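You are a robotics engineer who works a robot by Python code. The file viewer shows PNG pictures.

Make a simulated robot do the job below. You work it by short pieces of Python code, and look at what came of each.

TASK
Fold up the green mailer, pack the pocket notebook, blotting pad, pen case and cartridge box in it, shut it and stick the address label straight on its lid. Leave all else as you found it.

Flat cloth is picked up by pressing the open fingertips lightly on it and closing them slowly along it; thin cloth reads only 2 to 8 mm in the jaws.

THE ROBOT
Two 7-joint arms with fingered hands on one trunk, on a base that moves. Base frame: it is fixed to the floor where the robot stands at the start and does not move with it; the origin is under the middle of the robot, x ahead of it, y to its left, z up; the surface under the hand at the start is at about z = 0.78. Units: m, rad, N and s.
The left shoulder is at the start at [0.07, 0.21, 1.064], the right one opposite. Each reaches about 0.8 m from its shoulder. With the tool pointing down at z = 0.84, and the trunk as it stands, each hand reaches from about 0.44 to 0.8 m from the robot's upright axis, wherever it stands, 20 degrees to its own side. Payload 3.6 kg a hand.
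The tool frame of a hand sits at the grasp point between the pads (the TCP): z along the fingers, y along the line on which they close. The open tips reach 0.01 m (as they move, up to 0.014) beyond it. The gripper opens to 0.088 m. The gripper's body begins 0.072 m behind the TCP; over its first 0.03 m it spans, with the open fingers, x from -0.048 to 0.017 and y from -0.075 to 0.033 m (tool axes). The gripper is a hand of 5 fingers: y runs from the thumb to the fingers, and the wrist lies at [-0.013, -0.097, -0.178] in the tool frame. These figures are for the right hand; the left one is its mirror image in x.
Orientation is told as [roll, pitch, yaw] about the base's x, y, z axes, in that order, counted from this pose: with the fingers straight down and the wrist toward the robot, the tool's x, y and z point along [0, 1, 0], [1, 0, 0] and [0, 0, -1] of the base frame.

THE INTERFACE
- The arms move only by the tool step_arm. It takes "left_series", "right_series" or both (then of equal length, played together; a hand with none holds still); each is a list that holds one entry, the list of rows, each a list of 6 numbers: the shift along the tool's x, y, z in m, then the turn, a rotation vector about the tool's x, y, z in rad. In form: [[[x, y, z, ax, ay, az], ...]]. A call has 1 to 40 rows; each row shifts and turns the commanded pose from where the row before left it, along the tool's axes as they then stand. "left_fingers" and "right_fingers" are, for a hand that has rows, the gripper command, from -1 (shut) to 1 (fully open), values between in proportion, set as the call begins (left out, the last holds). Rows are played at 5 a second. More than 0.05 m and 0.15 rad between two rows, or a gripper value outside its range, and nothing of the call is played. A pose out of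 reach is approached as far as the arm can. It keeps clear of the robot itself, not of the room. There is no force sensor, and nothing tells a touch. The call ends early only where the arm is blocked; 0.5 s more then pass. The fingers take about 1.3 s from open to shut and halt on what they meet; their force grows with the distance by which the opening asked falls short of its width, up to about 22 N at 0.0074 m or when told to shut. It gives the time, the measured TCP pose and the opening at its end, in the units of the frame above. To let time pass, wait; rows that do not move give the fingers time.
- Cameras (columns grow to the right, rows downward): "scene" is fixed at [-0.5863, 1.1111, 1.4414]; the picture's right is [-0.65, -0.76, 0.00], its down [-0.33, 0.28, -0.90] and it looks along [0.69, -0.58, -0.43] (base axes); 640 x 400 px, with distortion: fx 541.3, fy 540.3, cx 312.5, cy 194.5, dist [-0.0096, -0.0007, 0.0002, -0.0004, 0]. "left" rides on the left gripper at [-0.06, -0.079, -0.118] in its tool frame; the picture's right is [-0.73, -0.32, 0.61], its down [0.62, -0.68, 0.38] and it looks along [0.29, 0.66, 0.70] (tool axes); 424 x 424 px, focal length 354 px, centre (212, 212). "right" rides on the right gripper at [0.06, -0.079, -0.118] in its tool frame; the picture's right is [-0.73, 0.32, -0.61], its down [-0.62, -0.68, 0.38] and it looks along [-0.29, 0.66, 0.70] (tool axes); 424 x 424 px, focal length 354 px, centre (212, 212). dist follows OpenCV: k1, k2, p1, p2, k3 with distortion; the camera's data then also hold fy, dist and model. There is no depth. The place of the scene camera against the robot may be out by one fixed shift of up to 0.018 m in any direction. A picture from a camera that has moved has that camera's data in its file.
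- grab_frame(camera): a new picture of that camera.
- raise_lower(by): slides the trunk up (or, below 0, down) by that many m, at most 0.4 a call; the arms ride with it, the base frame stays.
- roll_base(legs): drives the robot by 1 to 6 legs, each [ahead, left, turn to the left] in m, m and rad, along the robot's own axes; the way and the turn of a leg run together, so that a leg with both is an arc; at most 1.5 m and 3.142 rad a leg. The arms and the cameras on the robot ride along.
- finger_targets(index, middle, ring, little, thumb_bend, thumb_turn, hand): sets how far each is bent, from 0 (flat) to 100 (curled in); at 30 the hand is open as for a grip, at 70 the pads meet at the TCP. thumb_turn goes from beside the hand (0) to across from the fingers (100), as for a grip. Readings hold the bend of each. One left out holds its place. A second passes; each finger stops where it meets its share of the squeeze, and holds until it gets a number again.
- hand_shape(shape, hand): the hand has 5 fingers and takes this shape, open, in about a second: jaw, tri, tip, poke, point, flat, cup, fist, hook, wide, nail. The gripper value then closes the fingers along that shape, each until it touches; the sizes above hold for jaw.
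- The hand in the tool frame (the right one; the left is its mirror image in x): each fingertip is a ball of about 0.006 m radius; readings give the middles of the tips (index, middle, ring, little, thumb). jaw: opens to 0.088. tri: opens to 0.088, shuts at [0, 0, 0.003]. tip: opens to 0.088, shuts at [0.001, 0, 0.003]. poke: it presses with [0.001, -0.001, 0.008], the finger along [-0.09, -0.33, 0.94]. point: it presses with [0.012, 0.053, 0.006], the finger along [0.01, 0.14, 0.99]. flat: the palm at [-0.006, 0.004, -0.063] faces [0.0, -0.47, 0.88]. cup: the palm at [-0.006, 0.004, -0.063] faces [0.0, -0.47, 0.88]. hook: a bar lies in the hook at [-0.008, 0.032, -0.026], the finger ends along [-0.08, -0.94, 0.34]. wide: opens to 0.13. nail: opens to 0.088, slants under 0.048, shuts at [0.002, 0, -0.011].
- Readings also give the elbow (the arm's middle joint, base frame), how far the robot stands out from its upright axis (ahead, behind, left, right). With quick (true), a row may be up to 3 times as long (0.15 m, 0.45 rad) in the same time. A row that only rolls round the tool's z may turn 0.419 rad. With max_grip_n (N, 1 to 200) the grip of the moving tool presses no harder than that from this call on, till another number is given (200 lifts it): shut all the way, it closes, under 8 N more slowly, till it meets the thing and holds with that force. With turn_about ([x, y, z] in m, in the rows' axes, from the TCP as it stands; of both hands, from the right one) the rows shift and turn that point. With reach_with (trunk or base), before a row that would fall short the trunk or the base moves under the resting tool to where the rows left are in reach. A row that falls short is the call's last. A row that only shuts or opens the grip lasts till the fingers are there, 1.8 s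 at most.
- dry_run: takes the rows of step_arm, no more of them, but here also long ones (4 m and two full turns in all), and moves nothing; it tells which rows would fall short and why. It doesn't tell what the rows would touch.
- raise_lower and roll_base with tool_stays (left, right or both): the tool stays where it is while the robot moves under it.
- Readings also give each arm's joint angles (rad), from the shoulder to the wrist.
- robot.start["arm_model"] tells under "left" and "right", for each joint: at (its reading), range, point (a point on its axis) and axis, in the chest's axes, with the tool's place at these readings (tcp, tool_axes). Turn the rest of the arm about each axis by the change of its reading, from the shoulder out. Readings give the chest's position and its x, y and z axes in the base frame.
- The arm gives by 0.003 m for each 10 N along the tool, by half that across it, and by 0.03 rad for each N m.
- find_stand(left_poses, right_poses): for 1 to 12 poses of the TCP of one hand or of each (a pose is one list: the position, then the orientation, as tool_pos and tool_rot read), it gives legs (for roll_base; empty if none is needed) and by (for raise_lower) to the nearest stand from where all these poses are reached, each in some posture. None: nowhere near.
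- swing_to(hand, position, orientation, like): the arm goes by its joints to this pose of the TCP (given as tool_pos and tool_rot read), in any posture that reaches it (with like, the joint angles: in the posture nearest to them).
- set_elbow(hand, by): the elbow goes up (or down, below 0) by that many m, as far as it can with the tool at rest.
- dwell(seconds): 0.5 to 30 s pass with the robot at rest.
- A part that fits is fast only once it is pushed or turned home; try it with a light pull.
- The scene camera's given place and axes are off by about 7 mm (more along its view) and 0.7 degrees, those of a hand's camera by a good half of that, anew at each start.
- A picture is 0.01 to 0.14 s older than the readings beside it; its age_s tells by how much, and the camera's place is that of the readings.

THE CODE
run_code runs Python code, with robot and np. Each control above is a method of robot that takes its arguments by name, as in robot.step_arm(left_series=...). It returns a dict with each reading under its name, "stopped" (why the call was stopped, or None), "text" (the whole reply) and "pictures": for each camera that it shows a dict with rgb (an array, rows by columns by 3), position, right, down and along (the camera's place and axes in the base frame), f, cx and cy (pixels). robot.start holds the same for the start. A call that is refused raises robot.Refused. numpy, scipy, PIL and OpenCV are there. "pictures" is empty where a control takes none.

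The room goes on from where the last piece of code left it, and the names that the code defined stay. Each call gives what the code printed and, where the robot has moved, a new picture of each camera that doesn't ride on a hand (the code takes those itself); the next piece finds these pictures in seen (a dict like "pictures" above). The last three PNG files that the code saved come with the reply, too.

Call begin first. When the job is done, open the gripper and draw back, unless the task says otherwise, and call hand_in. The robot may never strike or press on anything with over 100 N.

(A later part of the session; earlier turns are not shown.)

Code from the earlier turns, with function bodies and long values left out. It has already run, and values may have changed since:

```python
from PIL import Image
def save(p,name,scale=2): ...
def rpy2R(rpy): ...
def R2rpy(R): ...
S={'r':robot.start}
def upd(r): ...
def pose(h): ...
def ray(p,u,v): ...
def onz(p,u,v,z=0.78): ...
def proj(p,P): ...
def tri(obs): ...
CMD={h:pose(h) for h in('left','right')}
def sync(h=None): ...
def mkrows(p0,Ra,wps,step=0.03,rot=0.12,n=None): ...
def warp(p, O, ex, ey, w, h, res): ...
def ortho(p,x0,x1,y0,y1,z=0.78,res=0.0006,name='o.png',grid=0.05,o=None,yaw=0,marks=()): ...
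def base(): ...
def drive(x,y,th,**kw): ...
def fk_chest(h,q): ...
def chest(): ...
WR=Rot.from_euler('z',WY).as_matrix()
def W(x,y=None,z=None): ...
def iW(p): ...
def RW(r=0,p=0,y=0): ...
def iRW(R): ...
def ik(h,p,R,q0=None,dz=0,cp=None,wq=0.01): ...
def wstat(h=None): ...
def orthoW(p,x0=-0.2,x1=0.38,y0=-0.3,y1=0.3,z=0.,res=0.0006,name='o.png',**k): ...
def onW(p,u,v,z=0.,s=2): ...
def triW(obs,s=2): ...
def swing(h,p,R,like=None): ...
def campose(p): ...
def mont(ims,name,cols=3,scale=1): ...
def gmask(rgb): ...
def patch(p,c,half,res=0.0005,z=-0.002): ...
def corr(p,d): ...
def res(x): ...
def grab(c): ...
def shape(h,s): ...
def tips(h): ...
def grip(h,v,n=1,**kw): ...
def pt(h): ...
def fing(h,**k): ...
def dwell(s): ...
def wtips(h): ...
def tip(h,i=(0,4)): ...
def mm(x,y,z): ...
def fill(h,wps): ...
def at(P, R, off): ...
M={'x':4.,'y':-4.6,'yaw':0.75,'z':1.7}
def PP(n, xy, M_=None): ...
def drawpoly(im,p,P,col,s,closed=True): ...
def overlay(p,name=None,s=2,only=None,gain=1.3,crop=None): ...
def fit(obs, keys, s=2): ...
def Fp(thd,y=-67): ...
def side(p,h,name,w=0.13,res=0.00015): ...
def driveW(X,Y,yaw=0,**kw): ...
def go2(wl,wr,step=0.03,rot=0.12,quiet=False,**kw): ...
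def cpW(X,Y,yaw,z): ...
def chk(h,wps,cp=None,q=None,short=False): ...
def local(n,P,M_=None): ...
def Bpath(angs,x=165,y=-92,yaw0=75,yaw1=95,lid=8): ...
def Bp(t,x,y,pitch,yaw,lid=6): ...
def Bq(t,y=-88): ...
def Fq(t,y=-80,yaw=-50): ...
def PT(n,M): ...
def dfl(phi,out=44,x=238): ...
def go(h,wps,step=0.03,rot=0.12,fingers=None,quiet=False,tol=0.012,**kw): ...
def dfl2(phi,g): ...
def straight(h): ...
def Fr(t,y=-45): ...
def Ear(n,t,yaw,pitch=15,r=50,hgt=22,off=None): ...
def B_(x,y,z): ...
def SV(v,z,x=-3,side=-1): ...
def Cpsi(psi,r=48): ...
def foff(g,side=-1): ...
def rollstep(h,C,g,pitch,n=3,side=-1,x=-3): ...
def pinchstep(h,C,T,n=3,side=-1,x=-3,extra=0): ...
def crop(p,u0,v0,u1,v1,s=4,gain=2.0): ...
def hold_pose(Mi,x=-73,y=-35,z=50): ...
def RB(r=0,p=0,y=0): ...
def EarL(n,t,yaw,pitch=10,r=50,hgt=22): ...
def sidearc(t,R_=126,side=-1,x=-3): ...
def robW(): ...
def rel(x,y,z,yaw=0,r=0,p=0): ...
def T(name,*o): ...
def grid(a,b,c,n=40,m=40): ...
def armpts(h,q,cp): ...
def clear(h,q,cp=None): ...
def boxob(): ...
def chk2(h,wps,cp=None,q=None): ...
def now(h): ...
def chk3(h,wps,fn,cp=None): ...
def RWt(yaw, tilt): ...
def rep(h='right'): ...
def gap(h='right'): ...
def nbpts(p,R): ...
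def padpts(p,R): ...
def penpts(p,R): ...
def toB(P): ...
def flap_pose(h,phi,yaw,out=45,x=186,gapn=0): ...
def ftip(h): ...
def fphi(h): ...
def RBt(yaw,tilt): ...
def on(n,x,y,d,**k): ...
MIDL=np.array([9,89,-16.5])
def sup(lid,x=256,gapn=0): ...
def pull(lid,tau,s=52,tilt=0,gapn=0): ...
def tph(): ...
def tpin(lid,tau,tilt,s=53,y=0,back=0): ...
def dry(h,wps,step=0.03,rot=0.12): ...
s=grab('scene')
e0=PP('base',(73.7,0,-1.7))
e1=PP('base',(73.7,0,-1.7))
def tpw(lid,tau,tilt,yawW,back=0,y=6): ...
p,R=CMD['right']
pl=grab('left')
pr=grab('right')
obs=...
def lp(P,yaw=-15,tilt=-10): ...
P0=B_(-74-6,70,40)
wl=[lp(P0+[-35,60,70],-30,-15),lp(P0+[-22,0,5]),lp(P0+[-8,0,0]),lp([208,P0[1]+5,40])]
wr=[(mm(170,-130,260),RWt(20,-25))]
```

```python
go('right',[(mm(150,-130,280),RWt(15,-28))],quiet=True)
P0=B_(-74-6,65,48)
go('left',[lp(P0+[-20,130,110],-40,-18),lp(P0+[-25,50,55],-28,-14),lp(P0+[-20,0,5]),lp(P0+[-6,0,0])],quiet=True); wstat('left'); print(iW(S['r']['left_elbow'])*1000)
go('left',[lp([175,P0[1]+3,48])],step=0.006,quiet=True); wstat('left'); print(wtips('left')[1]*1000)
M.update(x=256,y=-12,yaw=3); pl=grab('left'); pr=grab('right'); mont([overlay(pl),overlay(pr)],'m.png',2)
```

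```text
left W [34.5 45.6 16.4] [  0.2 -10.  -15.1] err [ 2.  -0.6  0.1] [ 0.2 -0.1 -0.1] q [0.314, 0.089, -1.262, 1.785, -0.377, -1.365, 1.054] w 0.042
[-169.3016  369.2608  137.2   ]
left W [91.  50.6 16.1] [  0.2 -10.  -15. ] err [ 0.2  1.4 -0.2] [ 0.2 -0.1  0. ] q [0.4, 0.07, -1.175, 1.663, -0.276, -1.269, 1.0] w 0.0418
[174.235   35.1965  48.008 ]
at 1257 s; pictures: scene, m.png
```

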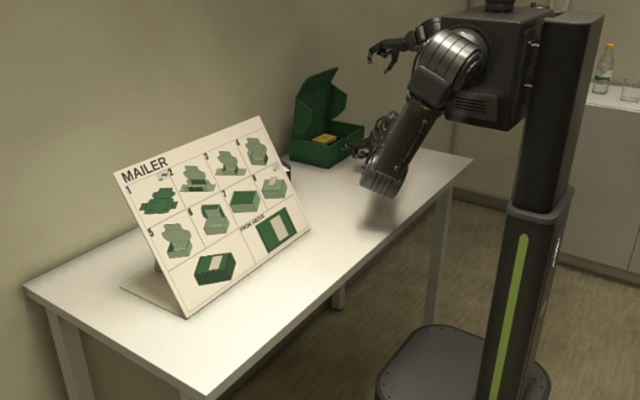

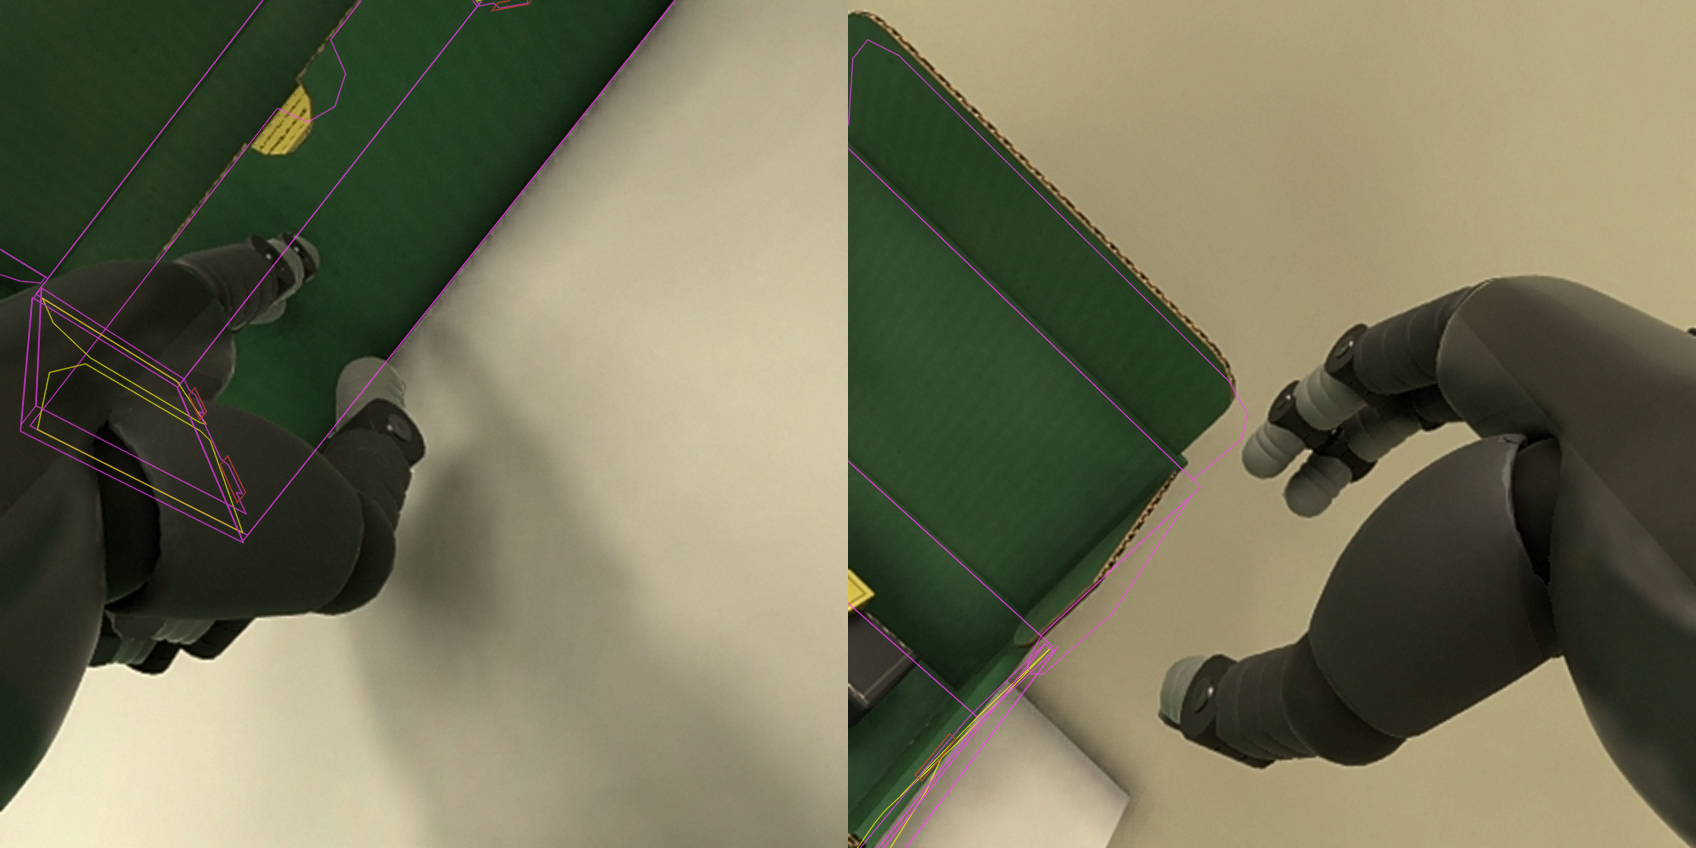

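```python
go('left',[lp([170,20,48]),lp([176,18,48]),lp([205,18,48])],step=0.005,quiet=True); print(wtips('left')[1]*1000)
go('left',[lp([211,18,48])],step=0.003,quiet=True); print(wtips('left')[1]*1000, tips('left')[1]*1000); wstat('left')
go('left',[lp([170,40,70]),lp([150,200,190],-45,-20)],quiet=True)
M.update(x=286,y=1,yaw=0); pl=grab('left'); pr=grab('right'); overlay(pl,'l0.png'); overlay(pr,'r0.png'); wstat()
```

```text
[209.8941  14.8344  56.3726]
[214.2339  16.0974  53.3359] [  7.8  92.7 -21.4]
left W [127.7  31.5  16.1] [  0.2 -10.  -15.1] err [ 0.9  0.2 -0.2] [ 0.2 -0.1 -0.1] q [0.478, -0.007, -1.148, 1.501, -0.23, -1.203, 0.986] w 0.0418
left W [ 89.4 250.1 144.2] [  0.  -19.8 -44.9] err [0.9 1.3 0.1] [0.1 0.1 0.1] q [0.552, 1.011, -1.009, 2.286, 0.545, -0.696, 0.522] w 0.0424
right W [ 156.1 -129.6  280.2] [  0.1 -28.   14.7] err [6.1 0.4 0.2] [ 0.1 -0.  -0.2] q [0.979, 1.566, -1.117, 2.292, 0.592, -0.562, 1.016] w 0.0442
at 1264 s; pictures: scene, l0.png, r0.png
```

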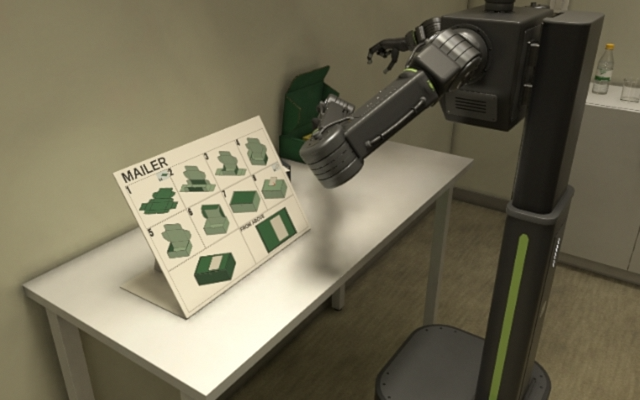

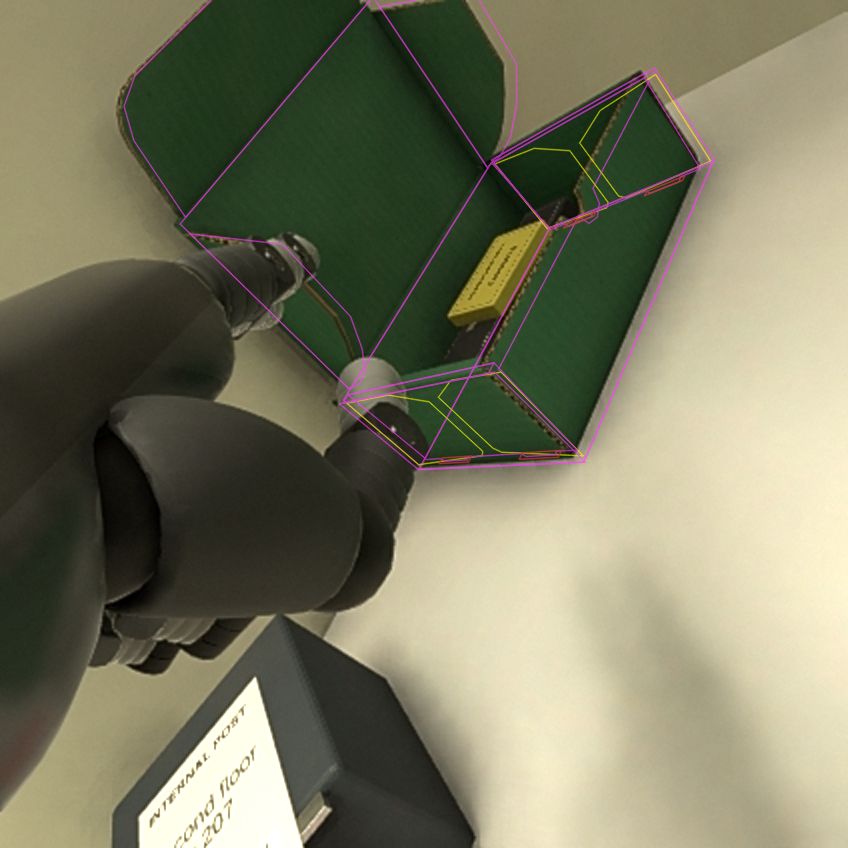

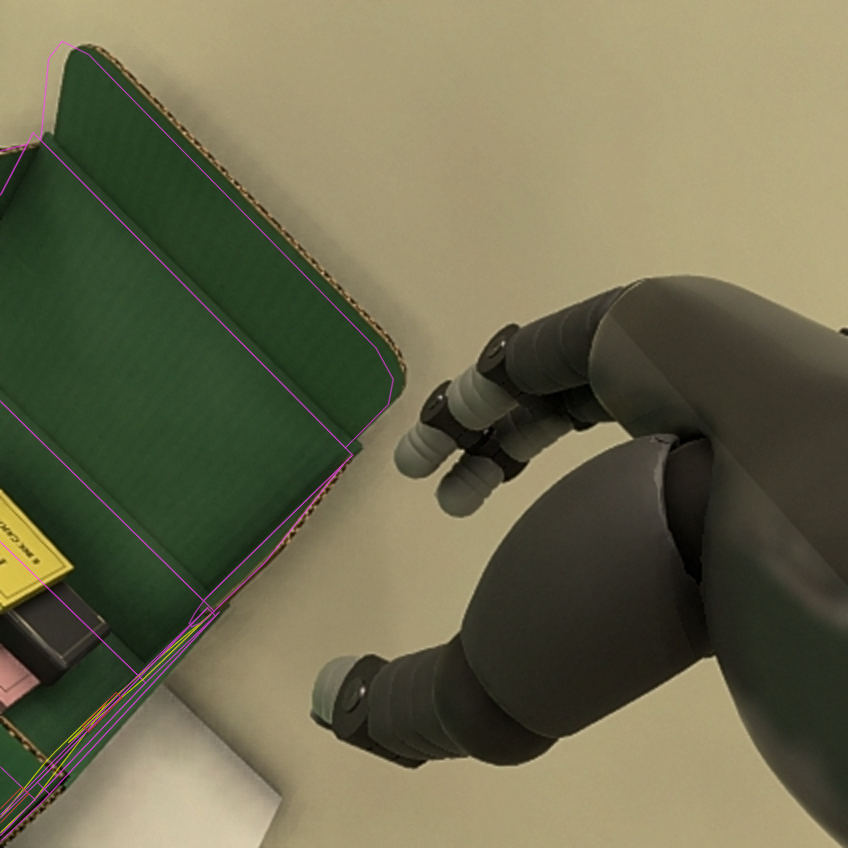

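```python
obs=[(pl,'base',(-73.7,118,-1.7),577,459),(pl,'base',(-73.7,-118,-1.7),700,164),(pl,'F',(-144,-115.5,-0.85),642,73),(pl,'F',(-144,115.5,-0.85),487,362),(pl,'dR',(204,-171),503,63),(pl,'lid',(284,107),178,222),(pl,'tuck',[(284,102,-0.85),(331,102,-0.85)],130,140),
(pr,'tuck',[(351,-82,-0.85),(351,82,-0.85)],120,66),(pr,'tuck',[(351,-82,-0.85),(351,82,-0.85)],380,330),(pr,'lid',(284,-107),362,448),(pr,'lid',(284,107),47,132),(pr,'F',(-144,-115.5,-0.85),62,775),(pr,'B',(145,-115.5),228,606)]
fit(obs,['x','y','yaw','F','lid','tuck']); boxob()
driveW(-295,160,0,tool_stays='both'); sync(); wstat()
L=M['lid']; T0=M['tuck']
arc=[(L,T0,-42),(L-1,45,-56),(L-2,65,-70),(L-2,85,-82),(L-2,100,-90),(L-2,113,-96)]
wps=[tpin(L,T0,-42,back=40)]+[tpin(*a) for a in arc]
chk2('right',wps); dry('right',wps); now('left')
```

```text
{'x': 295.2, 'y': -1.7, 'yaw': 0.9, 'F': 91.2, 'lid': 6.8, 'tuck': 21.7} res [ 1.2 -0.6  1.4  0.  -2.1  2.2  0.6  1.7  1.2  2.8 -0.6  1.8  1.9  0.4
  0.5 -0.2  1.3  0.6  2.8  1.1  3.4 -1.8 -1.3]
base [0.0968 0.0003 0.256 ] None
robot W [-296.  160.] -0.05729577951308237
left W [ 87.7 248.9 144.3] [  0.  -19.8 -44.9] err [0. 0. 0.] [0. 0. 0.] q [0.408, 1.07, -0.976, 2.44, 0.384, -0.733, 0.625] w 0.0419
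right W [ 155.  -130.9  281.2] [  0.1 -28.   14.7] err [0. 0. 0.] [0. 0. 0.] q [0.958, 1.735, -1.164, 2.449, 0.447, -0.517, 1.185] w 0.0442
[300.   0. 296.] [ -0. -42.   1.] [ 0.66  0.67 -0.7   2.12 -0.06 -1.18  0.94] 0.000 0.000 m0.24 {}
[319.   1. 261.] [ -0. -42.   1.] [ 0.47  0.46 -0.49  2.01 -0.14 -1.03  0.71] 0.000 0.000 m0.38 {'box': (43, 'body')}
[306.   0. 248.] [  0. -56.   1.] [ 0.26  0.4  -0.44  2.01 -0.52 -0.71  0.89] 0.000 0.000 m0.50 {'box': (48, 'kn')}
[299.   0. 232.] [  0. -70.   1.] [ 0.18  0.41 -0.48  1.89 -1.25 -0.54  1.55] 0.000 0.000 m0.62 {'box': (55, 'kn')}
[296.   0. 213.] [ -0. -82.   1.] [ 0.28  0.52 -0.73  1.69 -1.74 -0.82  2.13] 0.000 0.000 m0.59 {'box': (69, 'kn')}
code112:15: UserWarning: Gimbal lock detected. Setting third angle to zero since it is not possible to uniquely determine all angles.
  print(np.round(iW(p)*1000),np.round(iRW(R)),np.round(q,2),'%.3f %.3f m%.2f'%(k['ep'],k['er'],k['margin']),{a:b for a,b in c.items() if b[0]<70})
[297.   0. 199.] [  1. -90.   0.] [ 0.33  0.49 -0.81  1.51 -1.96 -1.    2.36] 0.000 0.000 m0.42 {'box': (45, 'cam')}
[302.   0. 188.] [-180.  -84. -179.] [ 0.37  0.42 -0.82  1.32 -2.11 -1.13  2.51] 0.000 0.000 m0.29 {'box': (20, 'cam')}
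20
every row is in reach
right fingertips at the last pose, as now bent (base frame): [[0.714, 0.006, 0.995], [0.718, -0.009, 0.995], [0.677, -0.034, 0.956], [0.675, -0.045, 0.954], [0.721, 0.0, 0.938]]
left clear {}
at 1266 s; pictures: scene
```

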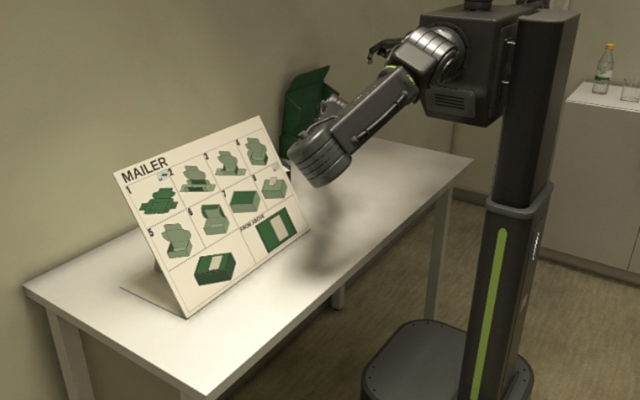

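```python
go('right',[(mm(230,-40,310),RWt(5,-38)),tpin(L,T0,-42,back=40)],quiet=True); grip('right',-0.2,n=2)
go('right',[tpin(L,T0,-42)],step=0.01,quiet=True); print(np.round([local('tuck',t*1000) for t in wtips('right')[[0,1,4]]],1))
ims=[overlay(grab('right'))]
grip('right',-1,max_grip_n=12); upd(robot.set_elbow(hand='right',by=-0.08)); print(iW(S['r']['right_elbow'])*1000)
for a in [(L,33,-50),(L-1,45,-57),(L-1,57,-65),(L-2,70,-72)]:
    go('right',[tpin(*a)],step=0.004,rot=0.04,quiet=True); M.update(lid=a[0],tuck=a[1]); wstat('right')
    if a[1] in (45,70): ims.append(overlay(grab('left')))
ims+=[overlay(grab('right'))]; mont(ims,'m.png',2,0.8)
```

```text
[[341.2  11.1 -22.1]
 [341.1  -4.3 -21.9]
 [331.4   3.1  24.8]]
[ -55.7832 -225.6315  240.1   ]
right W [309.6   0.6 254.9] [  0.1 -50.    1.1] err [-0.9  0.1 -0.1] [0.  0.  0.3] q [0.515, 0.667, -0.731, 2.044, -0.384, -0.955, 1.131] w 0.0011
right W [303.7   1.6 249.5] [ -0.  -56.8   1. ] err [-1.9  1.1  1.8] [-0.   0.2  0.2] q [0.414, 0.639, -0.702, 2.023, -0.628, -0.852, 1.255] w 0.0014
right W [297.4   0.7 240.1] [ -0.3 -65.    1.5] err [-1.9  0.4  2. ] [-0.1 -0.   0.4] q [0.298, 0.588, -0.653, 1.967, -0.97, -0.735, 1.459] w 0.0014
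right W [296.8   1.3 228.7] [ -0.1 -72.2   1. ] err [-0.8  1.   1. ] [-0.  -0.2  0.1] q [0.257, 0.546, -0.654, 1.869, -1.328, -0.705, 1.747] w 0.0011
at 1280 s; pictures: scene, m.png
```

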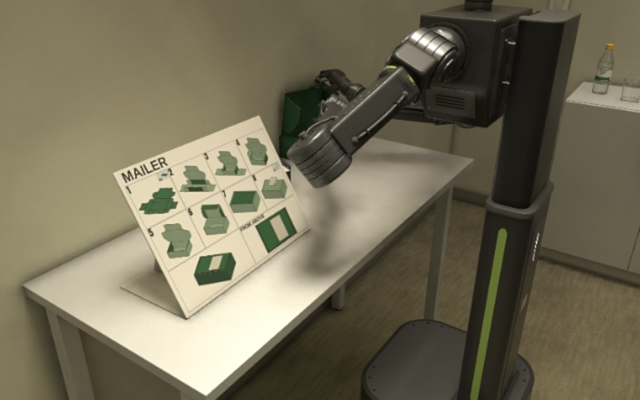

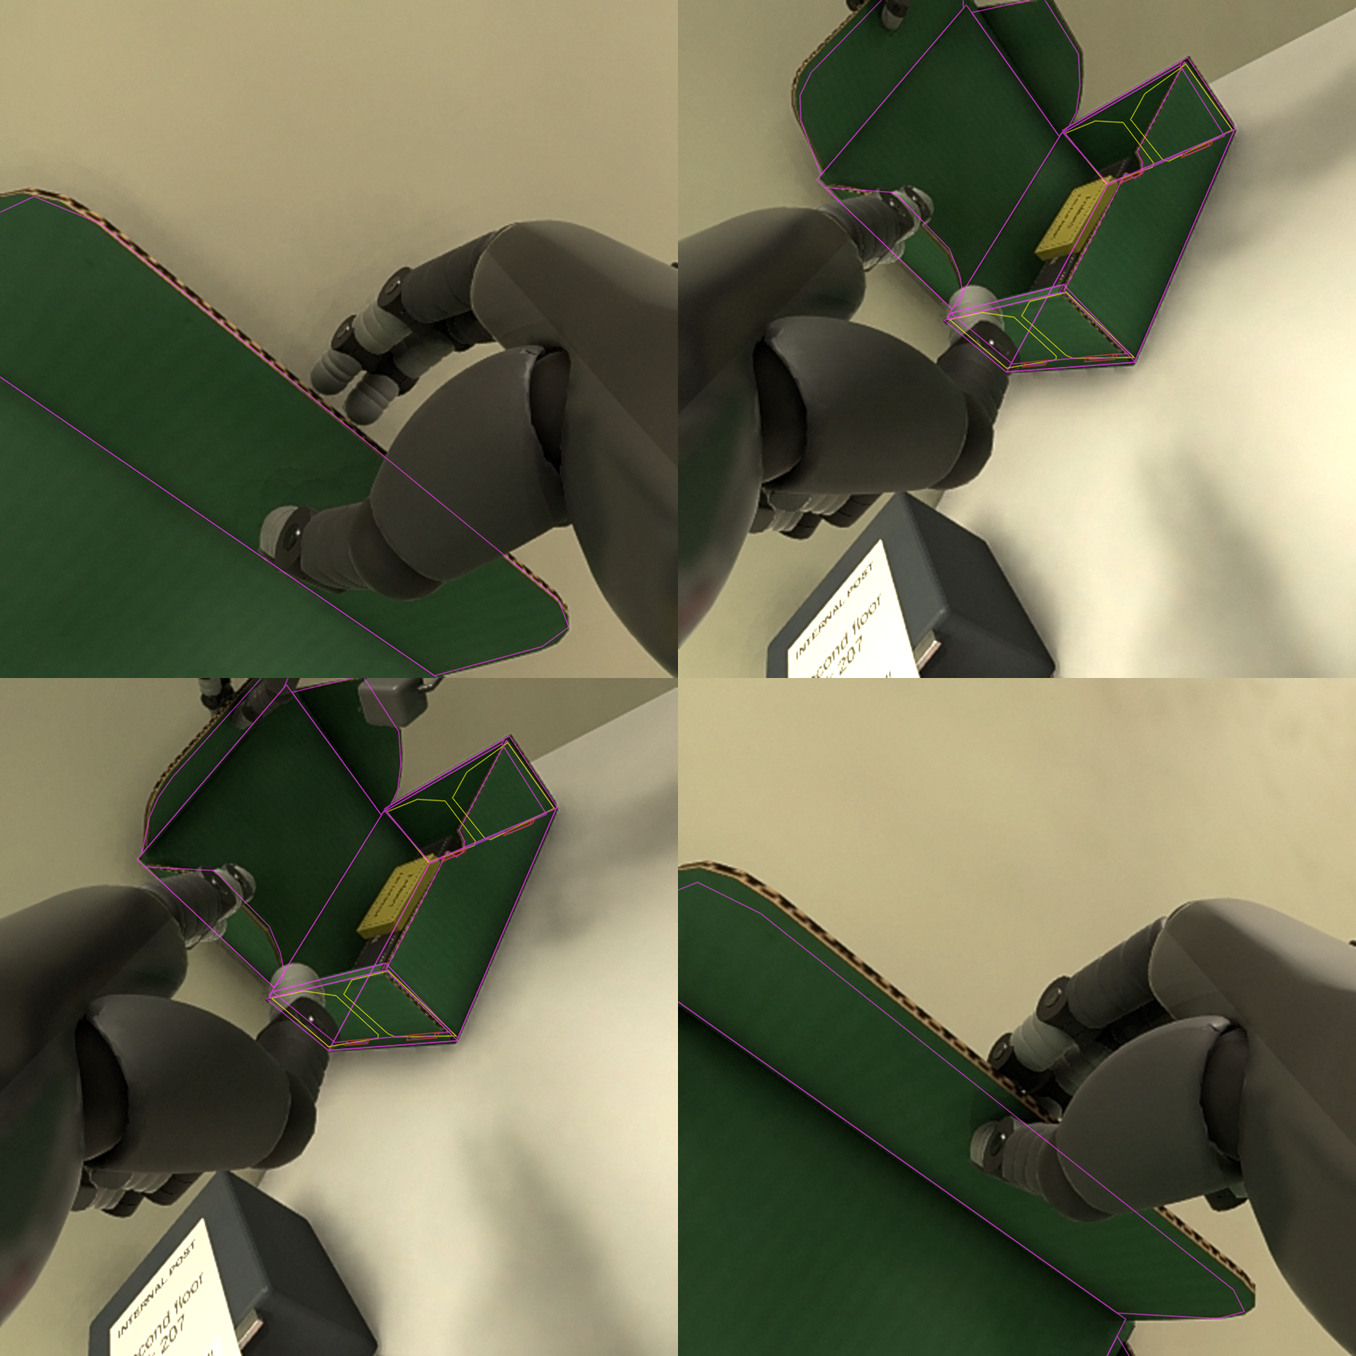

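```python
ims=[]
for a in [(L-2,82,-78),(L-2,95,-84),(L-2,108,-88)]:
    go('right',[tpin(*a)],step=0.004,rot=0.04,quiet=True); M.update(lid=a[0],tuck=a[1])
wstat('right'); now('right'); print(iW(S['r']['right_elbow'])*1000)
plm=grab('left'); prm=grab('right'); ims+=[overlay(plm),overlay(prm)]
for a in [(L-1,95,-84),(L,78,-78)]:
    go('right',[tpin(*a)],step=0.004,rot=0.04,quiet=True)
grip('right',0.0,n=4,max_grip_n=200)
go('right',[tpin(L,76,-76,back=45)],step=0.01,quiet=True); M.update(lid=L,tuck=75)
pl=grab('left'); pr=grab('right'); ims+=[overlay(pl),overlay(pr)]; mont(ims,'m.png',2,1)
```

```text
right W [297.9   0.4 194.5] [ -2.3 -88.5   3.2] err [-1.9  0.1  2.1] [-0.1 -0.5  0. ] q [0.326, 0.501, -0.815, 1.518, -1.922, -0.99, 2.335] w 0.0009
right clear {'box': (46, 'cam')}
[-115.5339 -176.0144  169.2   ]
at 1290 s; pictures: scene, m.png
```

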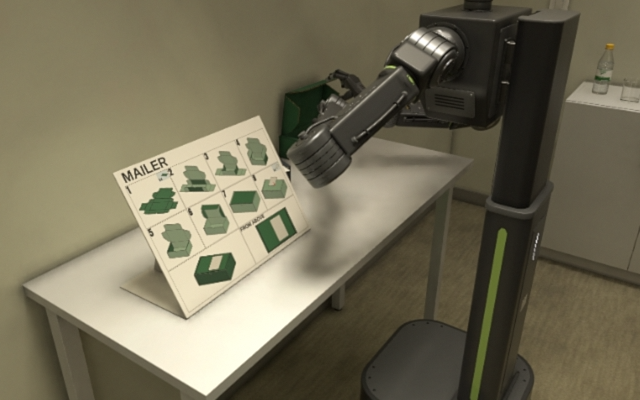

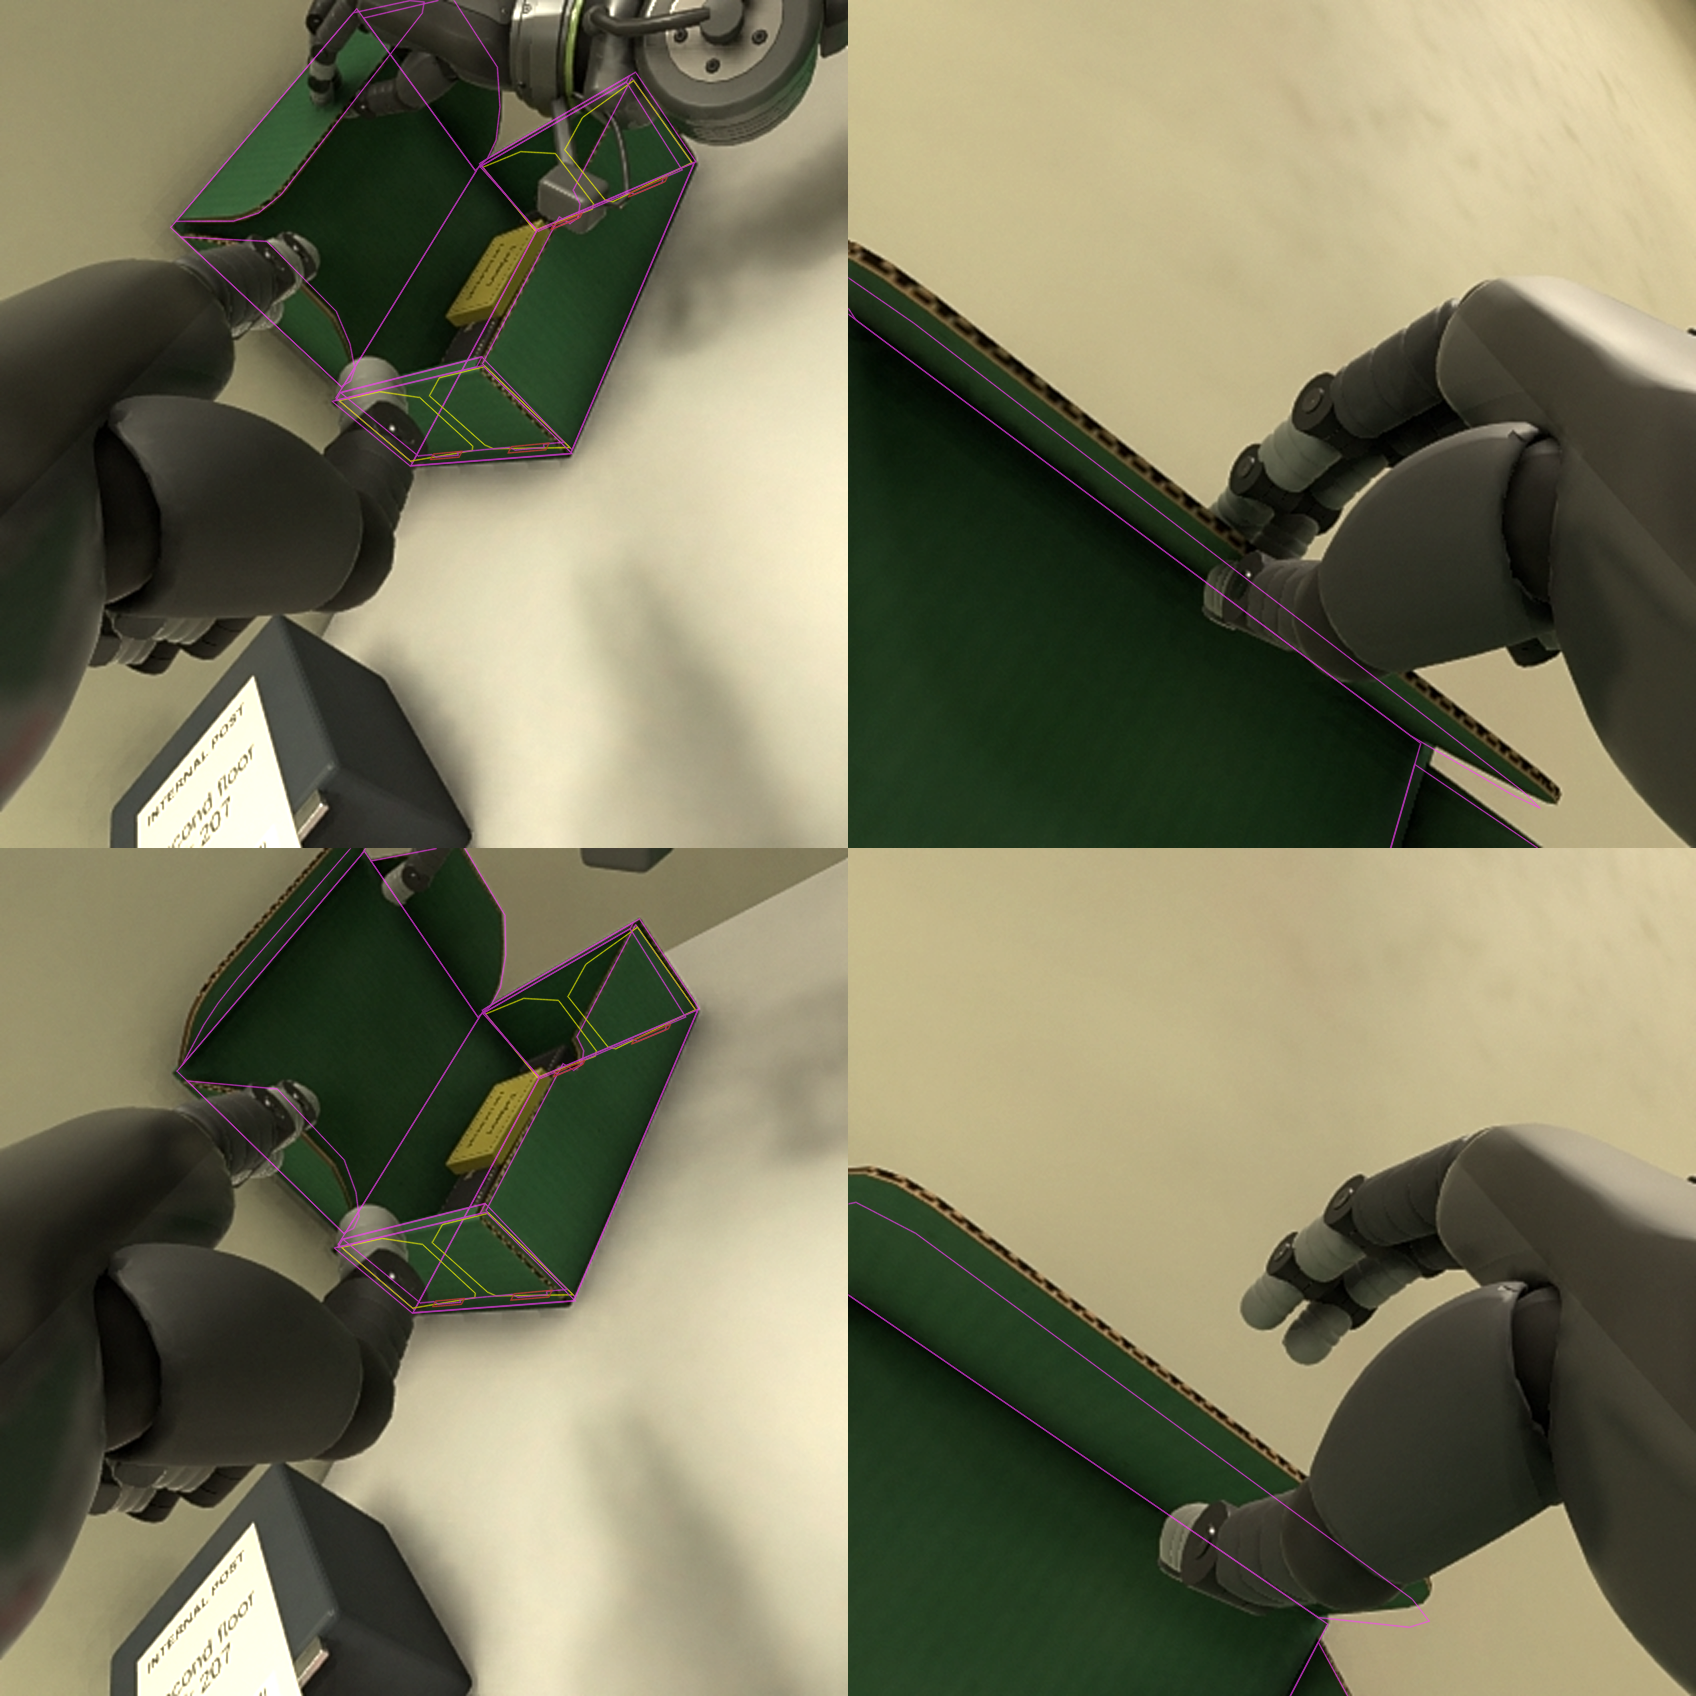

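```python
obs=[(pr,'tuck',[(351,-82,-0.85),(351,82,-0.85)],905-848,1185-848),(pr,'tuck',[(351,-82,-0.85),(351,82,-0.85)],1300-848,1474-848),(pr,'lid',(284,-107),1327-848,1620-848),(pl,'lid',(284,107),175,1072-848),(pl,'tuck',[(351,-82,-0.85),(351,82,-0.85)],300,878-848)]
fit(obs,['lid','tuck']); boxob()
BALLS=np.array([[4.5,4.5,3.5],[-9,5,2.5],[0,-8,2.6]])
def push(al,tau,tilt,s=44,gapn=0,y=0,yaw=0):
    Mi={**M,'lid':180-M['B']-al-0,'tuck':tau}; Mi['lid']=180-M['B']-al
    R=RBt(yaw,tilt); Rt,tt=PT('tuck',Mi); n=-Rt[:,2]; P=PP('tuck',(284+s,y,-1.7),Mi)
    d=(BALLS@(WR.T@R).T)@n; return (mm(*(P+n*(6.5-d.min()+gapn))),R)
def tipinfo(al,tau):
    Mi={**M,'lid':180-M['B']-al,'tuck':tau}; return np.round(toB(PP('tuck',(351,0,-1.7),Mi)),1)
print(180-M['B']-M['lid'])
cl=[(82,67,-12),(70,76,-20),(58,86,-30),(48,95,-40),(41,102,-47),(35,107,-53),(28,108,-59),(23,105,-60)]
for c in cl: print(c,tipinfo(*c[:2]),np.round(toB(iW(push(*c)[0])*1000)))
chk2('right',[push(*cl[0],gapn=25)]+[push(*c) for c in cl])
wl=[(mm(170,260,150),RWt(-70,-10)),(mm(240,250,115),RWt(-110,-5))]; chk2('left',wl)
```

```text
{'lid': 6.2, 'tuck': 68.6} res [-1.6  2.1 -0.8  1.2  0.3 -0.4 -0.6]
82.71604576316575
(82, 67, -12) [-13.    0.  231.3] [ 12.  -0. 237.]
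(70, 76, -20) [-43.7  -0.  200. ] [-22.   0. 213.]
(58, 86, -30) [-63.   -0.  162.6] [-47.  -0. 182.]
(48, 95, -40) [-69.3   0.  130.1] [-61.  -0. 154.]
(41, 102, -47) [-68.3   0.  108.1] [-67.   0. 134.]
(35, 107, -53) [-65.6   0.   91.2] [-69.   0. 117.]
(28, 108, -59) [-65.4   0.   74.3] [-73.  -0.  99.]
(23, 105, -60) [-68.3   0.   62.9] [-76.  -0.  87.]
[314.  -1. 262.] [  0. -12.   1.] [ 1.71  0.79 -1.8   1.84  0.8  -1.06  1.31] 0.000 0.000 m0.35 {}
[308.  -2. 237.] [  0. -12.   1.] [ 1.64  0.8  -1.78  1.86  0.73 -1.07  1.34] 0.000 0.000 m0.35 {'box': (58, 'body')}
[273.  -2. 213.] [ -0. -20.   1.] [ 1.43  0.89 -1.69  2.07  0.38 -1.16  1.48] 0.000 0.000 m0.26 {'box': (42, 'kn')}
[248.  -2. 182.] [ -0. -30.   1.] [ 0.5   0.77 -0.82  2.16 -0.09 -1.18  1.08] 0.000 0.000 m0.23 {'box': (40, 'kn')}
[234.  -3. 154.] [ -0. -40.   1.] [ 0.06  0.51 -0.49  2.14 -0.42 -0.88  0.89] 0.000 0.000 m0.37 {'box': (60, 'kn')}
[228.  -3. 134.] [  0. -47.   1.] [-0.05  0.45 -0.45  2.07 -0.71 -0.67  1.06] 0.000 0.000 m0.45 {}
[226.  -3. 117.] [ -0. -53.   1.] [-0.09  0.45 -0.49  1.97 -1.08 -0.59  1.4 ] 0.000 0.000 m0.54 {}
[223.  -3.  99.] [ -0. -59.   1.] [-0.07  0.49 -0.58  1.85 -1.46 -0.64  1.8 ] 0.000 0.000 m0.66 {'box': (68, 'body')}
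[219.  -3.  87.] [  0. -60.   1.] [-0.05  0.51 -0.63  1.81 -1.53 -0.69  1.91] 0.000 0.000 m0.70 {'box': (63, 'body')}
[170. 260. 150.] [ -0. -10. -70.] [ 1.    0.96 -1.26  1.96  1.5  -0.75 -0.4 ] 0.000 0.000 m0.56 {'board': (27, 'fore')}
[240. 250. 115.] [   0.   -5. -110.] [ 1.31  0.52 -1.61  1.14  2.2  -1.2  -1.52] 0.000 0.000 m0.22 {'board': (17, 'fore'), 'wall': (28, 'fore')}
at 1290 s; pictures: none, as the robot has not moved
```

```python
shape('left','tri'); grip('left',-1,max_grip_n=200)
wl=[(mm(170,235,150),RWt(-62,-8)),(mm(270,212,138),RWt(-93,0))]; chk2('left',wl)
go('left',wl[:1],quiet=True); now('left'); go('left',wl[1:],step=0.02,quiet=True); now('left'); wstat('left')
go('right',[(mm(250,-2,275),RBt(0,-45))],quiet=True); grip('right',-1)
go('right',[push(82.7,68.6,-15,gapn=25),push(82.7,68.6,-15,gapn=3)],step=0.015,quiet=True); wstat('right')
print(np.round([local('tuck',t*1000) for t in wtips('right')[[0,1,4]]],1), np.round(tips('right')[[0,1,4]]*1000,1))
ims=[overlay(grab('left'))]
def stepc(c0,c1,s=44,n=3):
    wps=[push(*(np.array(c0)*(1-t)+np.array(c1)*t),s=s) for t in np.linspace(0,1,n+1)[1:]]
    go('right',wps,step=0.005,rot=0.04,quiet=True); M.update(lid=180-M['B']-c1[0],tuck=c1[1]); wstat('right')
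stepc((82.7,68.6,-15),(70,76,-22)); ims.append(overlay(grab('left')))
stepc((70,76,-22),(58,86,-30)); pl=grab('left'); pr=grab('right'); ims+=[overlay(pl),overlay(pr)]; mont(ims,'m.png',2,0.9)
```

```text
[170. 235. 150.] [  0.  -8. -62.] [ 1.06  0.9  -1.34  2.02  1.21 -0.76  0.  ] 0.000 0.000 m0.50 {'board': (51, 'fore')}
[270. 212. 138.] [  0.   0. -93.] [ 1.34  0.47 -1.54  1.19  1.97 -1.05 -1.08] 0.000 0.000 m0.36 {'board': (42, 'fore'), 'wall': (30, 'fore'), 'box': (65, 'kn')}
left clear {'board': (52, 'fore')}
left clear {'board': (24, 'fore'), 'fin': (89, 'upper'), 'wall': (32, 'fore'), 'box': (65, 'kn')}
left W [270.3 210.4 138.8] [  0.1  -0.1 -93.3] err [ 0.3 -1.6  0.8] [-0.1 -0.1 -0.3] q [1.141, 0.431, -1.183, 1.213, 1.674, -1.236, -1.016] w 0.0
right W [310.9  -2.4 237.6] [  0.  -15.2   1. ] err [ 1.2 -0.9 -2.5] [ 0.  -0.2  0.2] q [0.927, 0.695, -0.88, 1.906, 0.449, -1.354, 0.892] w 0.0
[[324.3   7.  -12.5]
 [325.4  -7.9 -13.8]
 [325.1   0.2 -14.5]] [[ 7.9  0.4  3.3]
 [-7.   0.1  1.6]
 [ 1.1  0.7  1.1]]
right W [272.2  -2.6 213.1] [ -0.3 -21.9   1. ] err [-1.  -0.5 -0.4] [-0.3  0.1  0.1] q [0.81, 0.805, -0.955, 2.093, 0.244, -1.286, 1.068] w 0.0
right W [247.6  -2.6 180.1] [ -0.2 -30.1   1. ] err [-0.3 -0.2 -2. ] [-0.1 -0.1  0. ] q [0.634, 0.859, -1.002, 2.175, -0.082, -1.19, 1.23] w 0.0
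at 1311 s; pictures: scene, m.png
```

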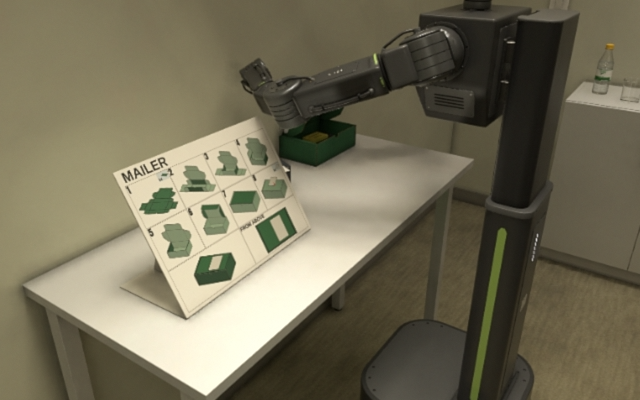

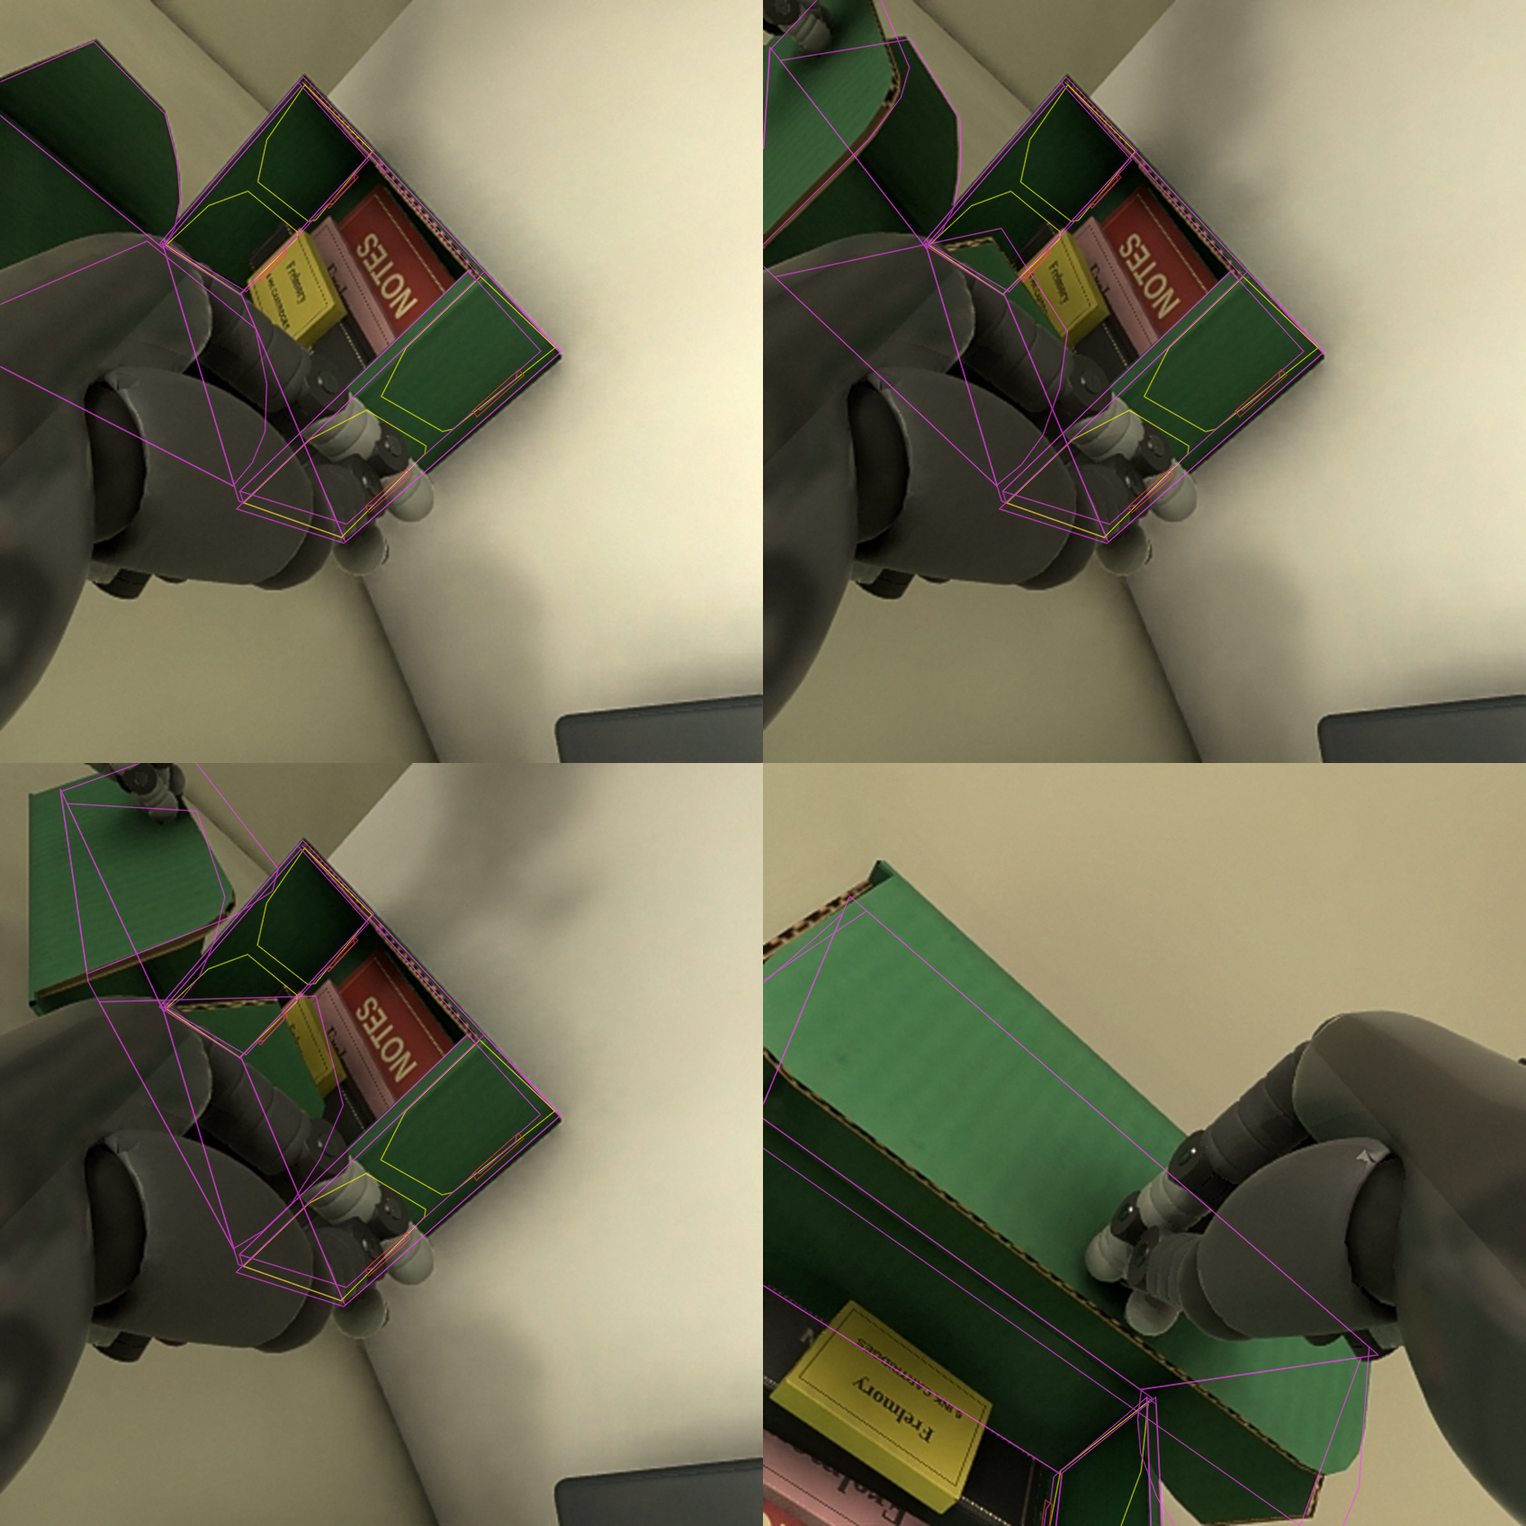

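```python
k=1/0.9
obs=[(pr,'lid',(284,107,-1.7),(880-763)*k,(861-763)*k),(pr,'tuck',[(351,-82,-0.85),(351,82,-0.85)],3,(1053-763)*k),(pr,'tuck',[(351,-82,-0.85),(351,82,-0.85)],(1250-763)*k,(1424-763)*k),(pr,'dR',(255,-171,-0.85),(1313-763)*k,(1514-763)*k),
(pl,'lid',(284,107,-1.7),29*k,(1003-763)*k),(pl,'lid',(284,-107,-1.7),30*k,(795-763)*k),(pl,'dL',(255,171,-0.85),283*k,(1001-763)*k),(pl,'tuck',[(284,102,-0.85),(331,102,-0.85)],150*k,(950-763)*k)]
fit(obs,['lid','tuck','dL','dR']); print('alpha',180-M['B']-M['lid'])
print(np.round([local('tuck',t*1000) for t in wtips('right')[[0,1,4]]],1), np.round(tips('right')[[0,1,4]]*1000,1))
overlay(pl,'l0.png'); overlay(pr,'r0.png'); s=grab('scene'); Image.fromarray(crop(s,265,90,365,175,8,1.5)).save('s0.png')
```

```text
{'lid': 24.6, 'tuck': 92.5, 'dL': 84.2, 'dR': 85.0} res [ 5.   5.3  2.1 -0.9 -0.7  1.3  0.9  0.2 -1.2  2.6 -1.5  0.5  2.2]
alpha 64.30892554271219
[[342.    3.8  -6.8]
 [350.4  -9.  -10.5]
 [339.2  -2.2 -10.5]] [[ 4.   2.4  3.1]
 [-8.8 -5.9 -0.8]
 [-2.   5.3 -0.5]]
at 1313 s; pictures: l0.png, r0.png, s0.png
```

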